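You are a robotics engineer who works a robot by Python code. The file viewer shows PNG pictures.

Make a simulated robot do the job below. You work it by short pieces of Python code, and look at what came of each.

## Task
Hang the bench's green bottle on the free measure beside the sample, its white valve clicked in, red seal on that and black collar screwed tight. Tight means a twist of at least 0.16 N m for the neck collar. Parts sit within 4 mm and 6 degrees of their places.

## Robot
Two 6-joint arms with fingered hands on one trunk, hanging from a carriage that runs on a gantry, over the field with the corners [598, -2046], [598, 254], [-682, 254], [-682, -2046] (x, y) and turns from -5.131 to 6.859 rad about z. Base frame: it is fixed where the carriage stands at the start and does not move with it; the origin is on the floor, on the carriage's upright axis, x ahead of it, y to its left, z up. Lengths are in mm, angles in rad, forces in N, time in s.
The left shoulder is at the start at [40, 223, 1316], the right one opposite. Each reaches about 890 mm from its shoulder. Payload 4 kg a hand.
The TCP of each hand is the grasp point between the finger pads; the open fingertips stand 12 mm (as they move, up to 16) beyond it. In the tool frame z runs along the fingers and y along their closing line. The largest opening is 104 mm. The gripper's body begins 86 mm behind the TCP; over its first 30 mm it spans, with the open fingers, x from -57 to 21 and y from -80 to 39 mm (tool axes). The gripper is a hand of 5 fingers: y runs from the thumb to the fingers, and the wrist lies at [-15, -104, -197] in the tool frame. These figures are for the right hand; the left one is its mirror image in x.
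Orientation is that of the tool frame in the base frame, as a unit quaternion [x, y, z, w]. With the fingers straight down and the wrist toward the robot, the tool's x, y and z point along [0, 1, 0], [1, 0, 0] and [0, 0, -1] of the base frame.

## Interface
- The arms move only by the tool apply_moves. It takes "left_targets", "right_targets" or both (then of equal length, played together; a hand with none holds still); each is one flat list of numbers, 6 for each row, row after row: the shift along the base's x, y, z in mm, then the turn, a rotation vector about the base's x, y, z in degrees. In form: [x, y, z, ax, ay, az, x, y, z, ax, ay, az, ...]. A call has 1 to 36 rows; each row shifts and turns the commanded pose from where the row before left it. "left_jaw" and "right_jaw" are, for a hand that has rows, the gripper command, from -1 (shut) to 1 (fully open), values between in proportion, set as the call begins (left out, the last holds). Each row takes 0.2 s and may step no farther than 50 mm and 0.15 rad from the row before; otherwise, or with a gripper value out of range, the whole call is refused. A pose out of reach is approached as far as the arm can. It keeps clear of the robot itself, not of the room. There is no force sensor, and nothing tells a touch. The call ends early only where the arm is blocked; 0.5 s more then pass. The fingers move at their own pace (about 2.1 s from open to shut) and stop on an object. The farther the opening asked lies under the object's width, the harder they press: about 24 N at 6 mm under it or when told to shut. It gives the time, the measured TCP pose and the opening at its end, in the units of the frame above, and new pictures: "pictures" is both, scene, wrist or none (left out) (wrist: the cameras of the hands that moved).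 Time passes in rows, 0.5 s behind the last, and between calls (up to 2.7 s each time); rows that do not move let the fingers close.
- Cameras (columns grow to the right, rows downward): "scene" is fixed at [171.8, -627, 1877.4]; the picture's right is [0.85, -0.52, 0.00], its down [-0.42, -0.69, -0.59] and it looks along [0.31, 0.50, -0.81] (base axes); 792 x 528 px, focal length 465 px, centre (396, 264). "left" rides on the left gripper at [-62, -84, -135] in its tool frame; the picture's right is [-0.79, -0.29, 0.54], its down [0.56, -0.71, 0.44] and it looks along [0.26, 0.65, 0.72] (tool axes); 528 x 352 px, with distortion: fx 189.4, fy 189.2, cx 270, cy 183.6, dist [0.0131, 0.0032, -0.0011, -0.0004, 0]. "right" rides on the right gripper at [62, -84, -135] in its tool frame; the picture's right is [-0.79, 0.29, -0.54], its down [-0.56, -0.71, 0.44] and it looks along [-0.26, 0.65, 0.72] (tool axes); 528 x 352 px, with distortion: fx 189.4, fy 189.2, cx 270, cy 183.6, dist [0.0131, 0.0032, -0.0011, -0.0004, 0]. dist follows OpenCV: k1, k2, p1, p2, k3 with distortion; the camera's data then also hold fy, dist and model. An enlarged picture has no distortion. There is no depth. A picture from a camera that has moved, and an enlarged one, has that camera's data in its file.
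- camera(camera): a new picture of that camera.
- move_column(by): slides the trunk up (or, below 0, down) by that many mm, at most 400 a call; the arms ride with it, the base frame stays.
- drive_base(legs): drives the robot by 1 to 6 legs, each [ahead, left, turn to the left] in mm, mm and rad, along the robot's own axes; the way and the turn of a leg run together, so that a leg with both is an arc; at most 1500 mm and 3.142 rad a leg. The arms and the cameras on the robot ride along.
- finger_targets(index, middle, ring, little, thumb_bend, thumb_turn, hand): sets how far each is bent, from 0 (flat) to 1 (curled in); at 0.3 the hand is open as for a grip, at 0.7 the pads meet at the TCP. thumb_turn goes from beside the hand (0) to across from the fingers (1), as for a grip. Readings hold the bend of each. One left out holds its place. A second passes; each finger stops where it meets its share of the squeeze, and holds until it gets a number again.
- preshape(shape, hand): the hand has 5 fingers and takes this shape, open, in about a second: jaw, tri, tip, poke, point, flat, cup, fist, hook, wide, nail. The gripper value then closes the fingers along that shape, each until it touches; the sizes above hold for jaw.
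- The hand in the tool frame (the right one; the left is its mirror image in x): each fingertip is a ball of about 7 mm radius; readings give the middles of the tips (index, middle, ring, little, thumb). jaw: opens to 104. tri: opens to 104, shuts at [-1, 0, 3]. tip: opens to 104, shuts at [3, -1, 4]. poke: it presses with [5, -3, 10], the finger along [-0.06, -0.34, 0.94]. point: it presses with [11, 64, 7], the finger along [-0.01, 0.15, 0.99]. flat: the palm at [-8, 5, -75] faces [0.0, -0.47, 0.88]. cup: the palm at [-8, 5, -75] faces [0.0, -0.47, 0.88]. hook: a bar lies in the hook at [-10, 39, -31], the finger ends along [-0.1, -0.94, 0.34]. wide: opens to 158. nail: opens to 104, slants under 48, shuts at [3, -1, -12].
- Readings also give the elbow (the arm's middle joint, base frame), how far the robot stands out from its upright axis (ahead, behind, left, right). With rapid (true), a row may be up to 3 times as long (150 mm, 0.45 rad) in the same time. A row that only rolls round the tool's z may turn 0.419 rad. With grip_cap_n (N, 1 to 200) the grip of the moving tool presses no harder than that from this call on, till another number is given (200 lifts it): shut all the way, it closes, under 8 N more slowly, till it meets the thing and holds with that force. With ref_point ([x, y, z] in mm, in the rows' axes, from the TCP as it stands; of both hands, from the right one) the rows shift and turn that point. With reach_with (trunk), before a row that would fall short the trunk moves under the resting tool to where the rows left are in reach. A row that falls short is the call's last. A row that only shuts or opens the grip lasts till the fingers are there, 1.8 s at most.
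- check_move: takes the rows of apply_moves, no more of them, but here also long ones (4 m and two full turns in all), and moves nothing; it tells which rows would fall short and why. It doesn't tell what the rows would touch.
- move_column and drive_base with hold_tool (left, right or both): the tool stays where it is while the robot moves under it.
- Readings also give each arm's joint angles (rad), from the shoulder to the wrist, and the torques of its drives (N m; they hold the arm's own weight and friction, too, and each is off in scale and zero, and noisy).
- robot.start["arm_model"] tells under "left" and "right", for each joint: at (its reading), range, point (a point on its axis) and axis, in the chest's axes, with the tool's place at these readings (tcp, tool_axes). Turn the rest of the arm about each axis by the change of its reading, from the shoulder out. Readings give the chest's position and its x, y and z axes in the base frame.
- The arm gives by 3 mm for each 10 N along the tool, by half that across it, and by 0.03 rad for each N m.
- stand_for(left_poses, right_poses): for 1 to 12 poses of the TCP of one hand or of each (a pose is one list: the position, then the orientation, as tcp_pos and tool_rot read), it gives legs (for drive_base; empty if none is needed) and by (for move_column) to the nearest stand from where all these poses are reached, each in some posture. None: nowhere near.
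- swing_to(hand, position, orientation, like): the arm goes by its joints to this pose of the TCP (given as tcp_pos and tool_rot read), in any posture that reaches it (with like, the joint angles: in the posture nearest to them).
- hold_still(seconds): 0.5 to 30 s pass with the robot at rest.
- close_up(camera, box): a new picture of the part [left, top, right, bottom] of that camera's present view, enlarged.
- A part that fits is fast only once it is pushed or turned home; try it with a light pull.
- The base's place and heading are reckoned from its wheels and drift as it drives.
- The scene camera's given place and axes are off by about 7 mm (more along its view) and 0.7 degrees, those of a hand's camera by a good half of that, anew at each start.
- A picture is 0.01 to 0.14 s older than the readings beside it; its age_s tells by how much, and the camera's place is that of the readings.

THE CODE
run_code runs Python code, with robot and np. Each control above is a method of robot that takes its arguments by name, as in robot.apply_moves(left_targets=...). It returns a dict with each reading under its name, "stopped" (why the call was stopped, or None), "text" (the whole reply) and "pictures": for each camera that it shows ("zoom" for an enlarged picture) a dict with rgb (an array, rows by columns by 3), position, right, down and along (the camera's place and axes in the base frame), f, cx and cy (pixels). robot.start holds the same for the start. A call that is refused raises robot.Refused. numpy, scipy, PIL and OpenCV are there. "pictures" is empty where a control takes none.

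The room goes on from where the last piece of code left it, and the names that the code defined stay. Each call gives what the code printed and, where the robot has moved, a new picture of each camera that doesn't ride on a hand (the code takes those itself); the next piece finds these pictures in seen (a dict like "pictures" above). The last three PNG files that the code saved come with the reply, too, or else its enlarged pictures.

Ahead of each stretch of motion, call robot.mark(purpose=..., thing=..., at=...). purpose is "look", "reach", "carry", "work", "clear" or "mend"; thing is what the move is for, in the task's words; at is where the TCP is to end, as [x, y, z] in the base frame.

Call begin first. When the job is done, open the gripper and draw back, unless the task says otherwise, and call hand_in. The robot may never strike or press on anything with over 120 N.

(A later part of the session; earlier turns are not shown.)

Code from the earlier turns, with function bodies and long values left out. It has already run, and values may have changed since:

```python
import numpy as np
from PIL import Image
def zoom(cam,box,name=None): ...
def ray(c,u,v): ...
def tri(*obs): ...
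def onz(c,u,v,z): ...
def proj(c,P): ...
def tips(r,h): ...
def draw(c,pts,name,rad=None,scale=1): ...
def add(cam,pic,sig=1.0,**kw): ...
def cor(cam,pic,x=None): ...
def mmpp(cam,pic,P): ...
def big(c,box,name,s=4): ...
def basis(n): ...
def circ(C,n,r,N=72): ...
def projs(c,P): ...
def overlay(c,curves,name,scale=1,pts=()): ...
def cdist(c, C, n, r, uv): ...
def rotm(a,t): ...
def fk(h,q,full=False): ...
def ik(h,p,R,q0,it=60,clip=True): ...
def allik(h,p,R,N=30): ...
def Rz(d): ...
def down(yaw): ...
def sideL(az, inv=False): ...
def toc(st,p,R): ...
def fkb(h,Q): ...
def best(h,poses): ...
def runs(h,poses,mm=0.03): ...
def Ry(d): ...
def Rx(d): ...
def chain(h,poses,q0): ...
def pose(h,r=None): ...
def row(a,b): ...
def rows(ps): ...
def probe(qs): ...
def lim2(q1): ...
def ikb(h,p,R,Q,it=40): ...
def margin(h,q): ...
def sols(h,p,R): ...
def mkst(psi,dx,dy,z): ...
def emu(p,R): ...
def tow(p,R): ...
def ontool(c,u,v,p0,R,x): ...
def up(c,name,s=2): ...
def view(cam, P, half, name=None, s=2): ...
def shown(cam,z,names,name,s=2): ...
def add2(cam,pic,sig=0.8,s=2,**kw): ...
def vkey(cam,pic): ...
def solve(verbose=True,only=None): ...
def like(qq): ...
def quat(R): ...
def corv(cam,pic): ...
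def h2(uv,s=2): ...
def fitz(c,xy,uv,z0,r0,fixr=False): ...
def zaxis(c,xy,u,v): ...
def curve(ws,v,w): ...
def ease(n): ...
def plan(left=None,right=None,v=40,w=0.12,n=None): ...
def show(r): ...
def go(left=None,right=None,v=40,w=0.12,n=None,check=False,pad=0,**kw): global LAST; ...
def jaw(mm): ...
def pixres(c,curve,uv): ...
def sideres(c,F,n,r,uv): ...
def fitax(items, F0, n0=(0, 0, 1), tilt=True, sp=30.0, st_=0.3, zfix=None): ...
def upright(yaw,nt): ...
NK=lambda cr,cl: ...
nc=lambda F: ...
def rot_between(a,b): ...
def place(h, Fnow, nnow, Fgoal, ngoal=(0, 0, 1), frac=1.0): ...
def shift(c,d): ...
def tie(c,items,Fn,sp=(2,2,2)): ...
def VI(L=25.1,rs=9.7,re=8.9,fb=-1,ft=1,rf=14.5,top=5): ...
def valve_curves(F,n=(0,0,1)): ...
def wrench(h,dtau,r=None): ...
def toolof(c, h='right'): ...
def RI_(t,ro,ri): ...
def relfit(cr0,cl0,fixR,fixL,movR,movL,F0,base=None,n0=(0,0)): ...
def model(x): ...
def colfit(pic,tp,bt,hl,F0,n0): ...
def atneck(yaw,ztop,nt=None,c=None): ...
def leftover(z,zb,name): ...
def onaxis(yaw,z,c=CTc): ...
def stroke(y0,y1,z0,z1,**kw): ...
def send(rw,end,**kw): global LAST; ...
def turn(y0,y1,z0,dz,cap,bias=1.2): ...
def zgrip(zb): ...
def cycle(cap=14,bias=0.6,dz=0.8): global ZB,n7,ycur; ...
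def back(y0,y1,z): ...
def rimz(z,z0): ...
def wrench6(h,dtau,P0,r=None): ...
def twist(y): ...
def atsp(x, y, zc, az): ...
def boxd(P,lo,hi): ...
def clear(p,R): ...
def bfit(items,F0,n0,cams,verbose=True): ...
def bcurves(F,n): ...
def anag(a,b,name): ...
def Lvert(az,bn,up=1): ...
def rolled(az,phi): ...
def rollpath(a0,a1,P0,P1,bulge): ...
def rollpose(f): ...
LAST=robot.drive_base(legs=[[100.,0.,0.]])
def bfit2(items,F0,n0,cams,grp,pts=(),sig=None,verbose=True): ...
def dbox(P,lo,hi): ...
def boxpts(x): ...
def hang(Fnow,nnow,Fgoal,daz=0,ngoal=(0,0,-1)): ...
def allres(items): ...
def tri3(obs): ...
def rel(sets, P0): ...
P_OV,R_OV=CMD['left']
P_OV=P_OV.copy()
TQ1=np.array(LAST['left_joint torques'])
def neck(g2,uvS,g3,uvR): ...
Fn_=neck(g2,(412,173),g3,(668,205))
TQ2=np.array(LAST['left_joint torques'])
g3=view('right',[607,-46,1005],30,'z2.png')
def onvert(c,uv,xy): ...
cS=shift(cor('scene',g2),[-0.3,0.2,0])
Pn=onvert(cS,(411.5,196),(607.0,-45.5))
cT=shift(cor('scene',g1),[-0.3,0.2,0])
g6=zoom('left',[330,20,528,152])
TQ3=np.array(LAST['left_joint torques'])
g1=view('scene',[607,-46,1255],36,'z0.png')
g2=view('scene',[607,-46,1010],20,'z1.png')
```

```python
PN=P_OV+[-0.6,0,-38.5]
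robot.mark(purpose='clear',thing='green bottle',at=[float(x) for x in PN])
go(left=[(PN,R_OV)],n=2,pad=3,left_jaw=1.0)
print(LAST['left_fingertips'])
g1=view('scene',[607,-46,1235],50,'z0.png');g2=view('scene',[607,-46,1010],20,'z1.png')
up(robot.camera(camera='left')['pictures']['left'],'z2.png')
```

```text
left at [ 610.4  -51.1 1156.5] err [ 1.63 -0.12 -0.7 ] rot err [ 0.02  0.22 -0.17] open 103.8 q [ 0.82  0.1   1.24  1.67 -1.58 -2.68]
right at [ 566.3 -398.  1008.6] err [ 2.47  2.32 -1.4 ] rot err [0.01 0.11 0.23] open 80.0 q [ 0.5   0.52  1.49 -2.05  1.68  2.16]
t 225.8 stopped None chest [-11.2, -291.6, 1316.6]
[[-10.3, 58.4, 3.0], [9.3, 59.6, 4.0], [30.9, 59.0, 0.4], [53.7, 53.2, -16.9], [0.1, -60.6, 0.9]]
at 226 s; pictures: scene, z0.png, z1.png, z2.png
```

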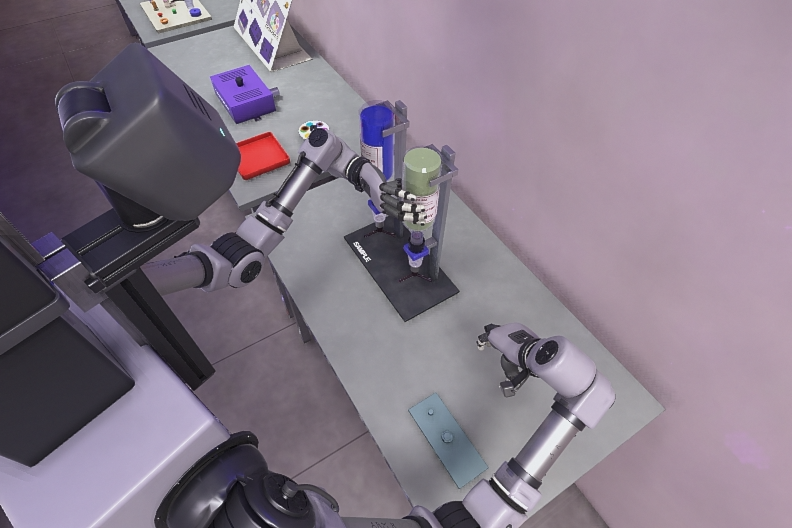

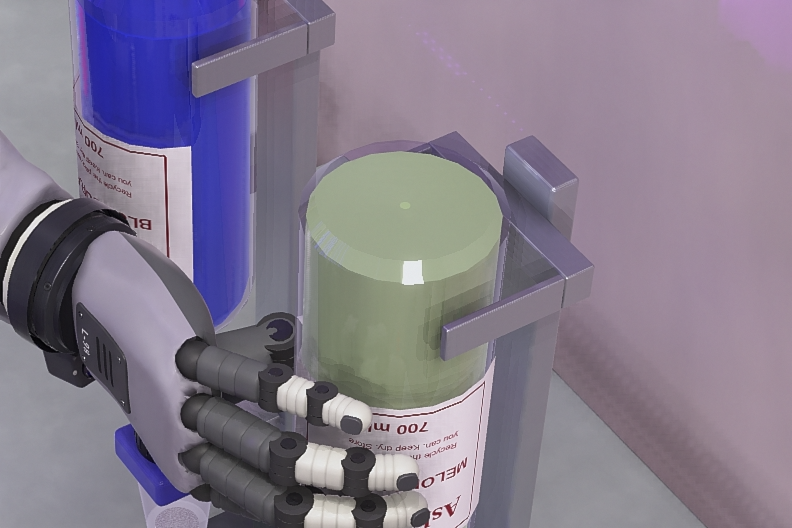

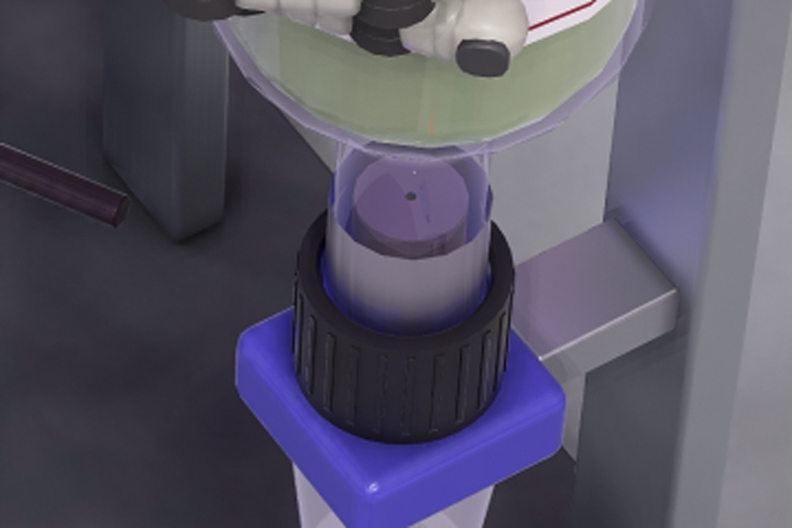

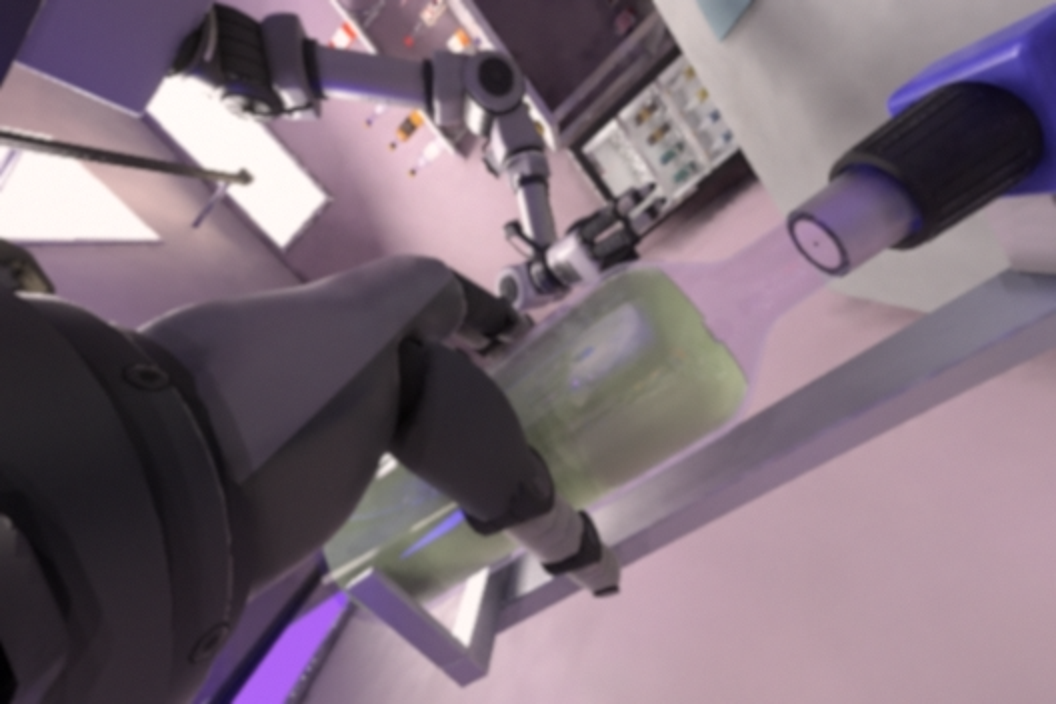

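```python
tz=R_OV[:,2].copy();tz[2]=0;tz/=np.linalg.norm(tz)
A1=PN-65*tz;A2=A1+np.array([-105,25,0])
robot.mark(purpose='clear',thing='green bottle',at=[float(x) for x in A2])
go(left=[(A1,R_OV),(A2,R_OV)],v=25)
g1=view('scene',[607,30,1130],95,'z0.png');g2=view('scene',[607,-46,1010],20,'z1.png');g0_=view('scene',[607,-46,1255],36,'z2.png')
```

```text
left at [ 451.3   11.4 1157.4] err [0.78 0.1  0.2 ] rot err [-0.09  0.42 -0.17] open 103.8 q [ 0.43  0.53  1.8   2.09 -1.43 -2.54]
right at [ 566.4 -397.9 1008.6] err [ 2.57  2.42 -1.4 ] rot err [0.01 0.11 0.23] open 80.0 q [ 0.5   0.52  1.49 -2.05  1.68  2.16]
t 228.0 stopped None chest [-11.1, -291.6, 1316.6]
at 228 s; pictures: scene, z0.png, z1.png, z2.png
```

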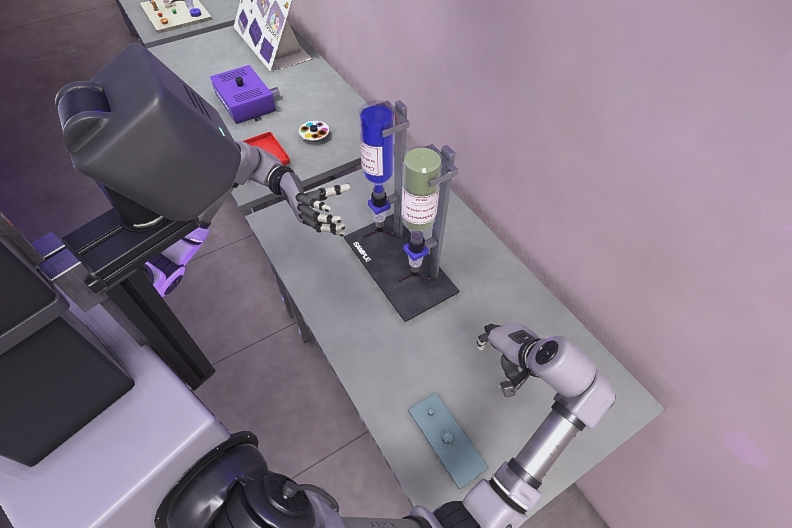

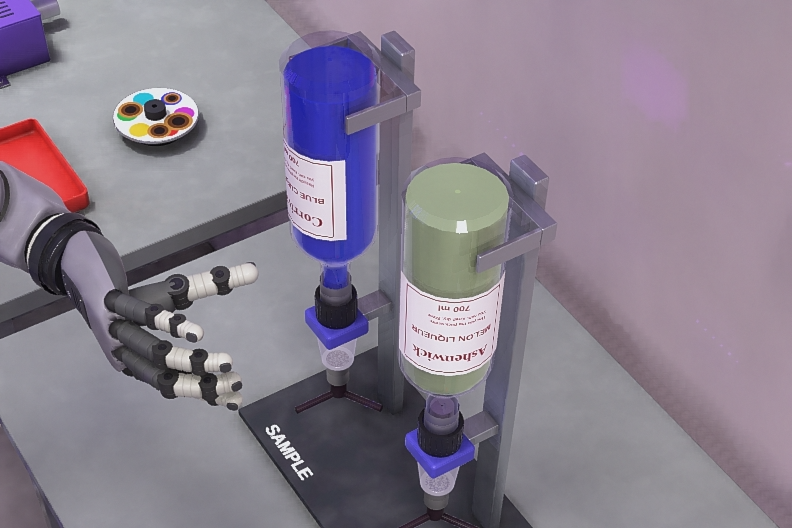

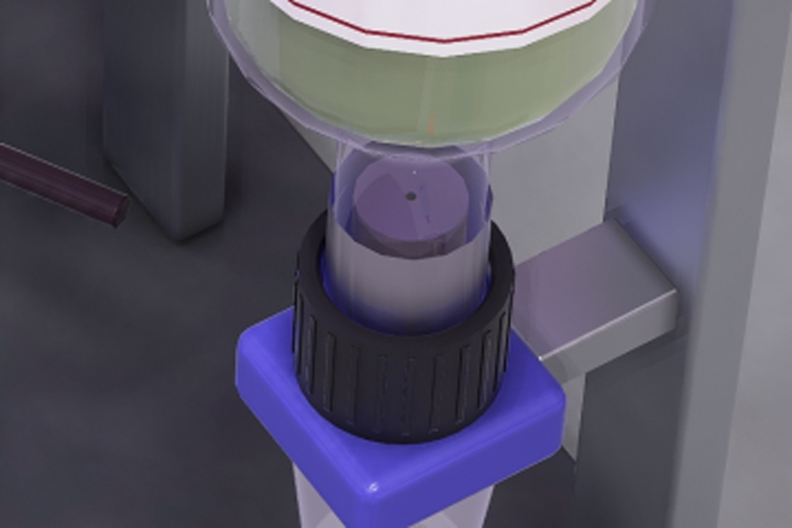

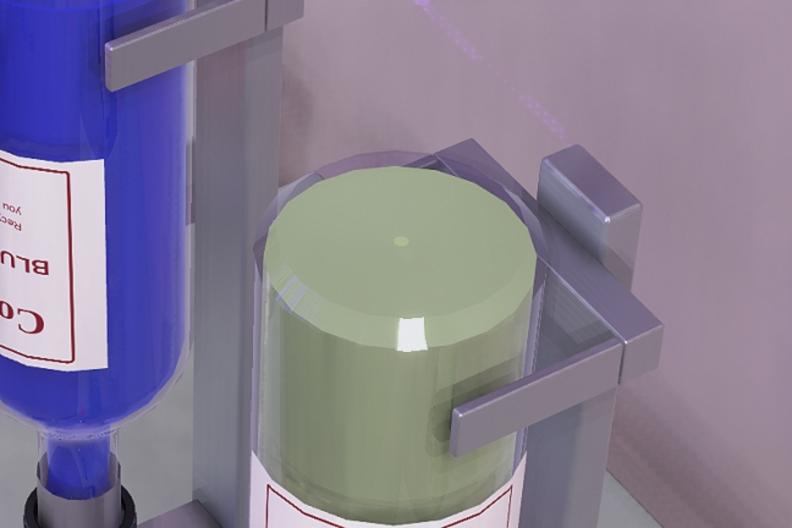

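```python
cS=shift(cor('scene',g2),[-0.3,0.2,0]);Pn=onvert(cS,(411,196.5),(607.0,-45.5));Ff=Pn-[0,0,47.2]
Bd=onz(shift(cor('scene',g0_),[-0.3,0.2,0]),401,241.5,Ff[2]+282.7);print('collar face',Ff,'base',Bd,'lean deg',np.degrees(np.hypot(*(Bd-Ff)[:2])/282.7))
now=robot.camera(camera='scene')['pictures']['scene']['rgb'];st_=robot.start['pictures']['scene']['rgb']
Image.fromarray(np.vstack([st_,now])).save('z0.png')
view('scene',[607,45,965],48,'z1.png');view('right',[607,20,1000],42,'z2.png')
```

```text
collar face [606.88 -45.41 981.51] base [ 607.01  -45.73 1264.21] lean deg 0.07060738676767087
at 228 s; pictures: z0.png, z1.png, z2.png
```

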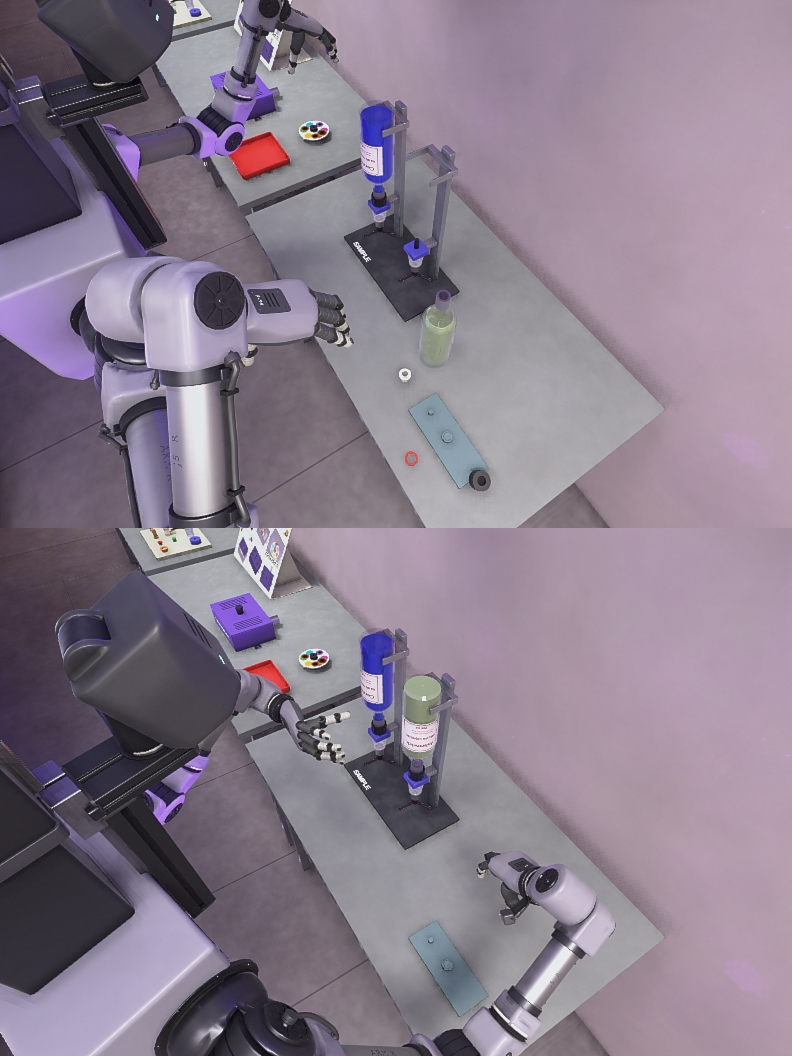

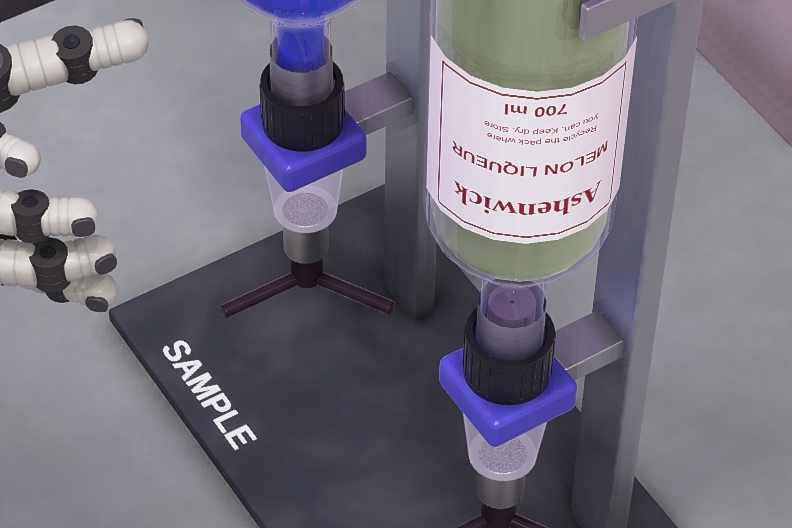

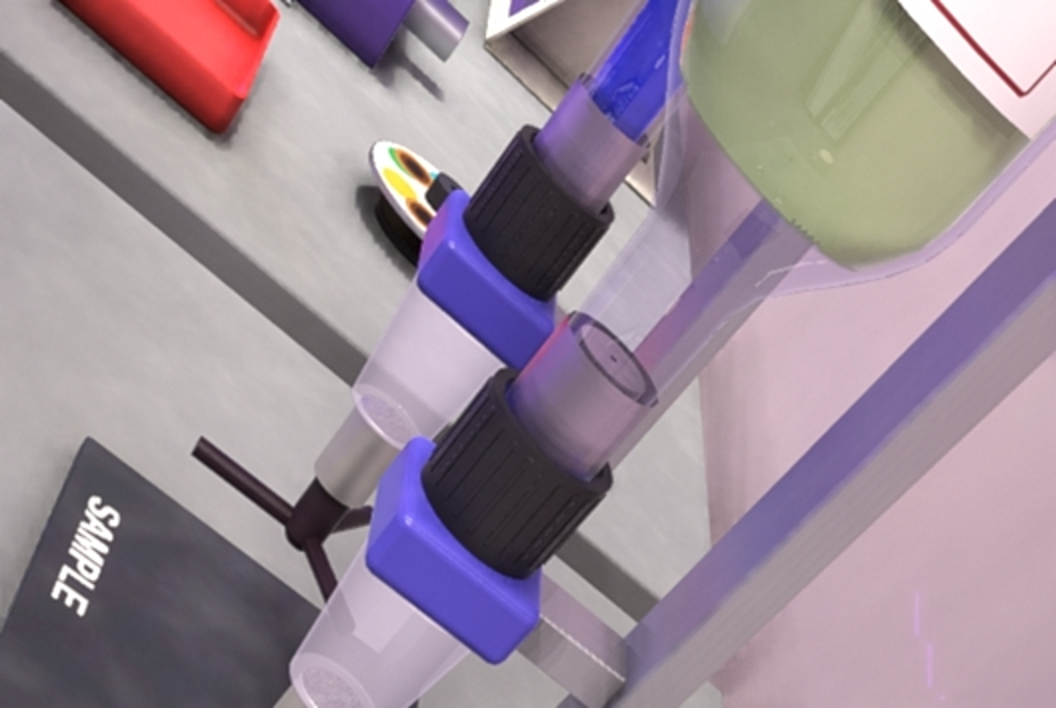

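Request:
hand_in()

```text
Handed in.
```

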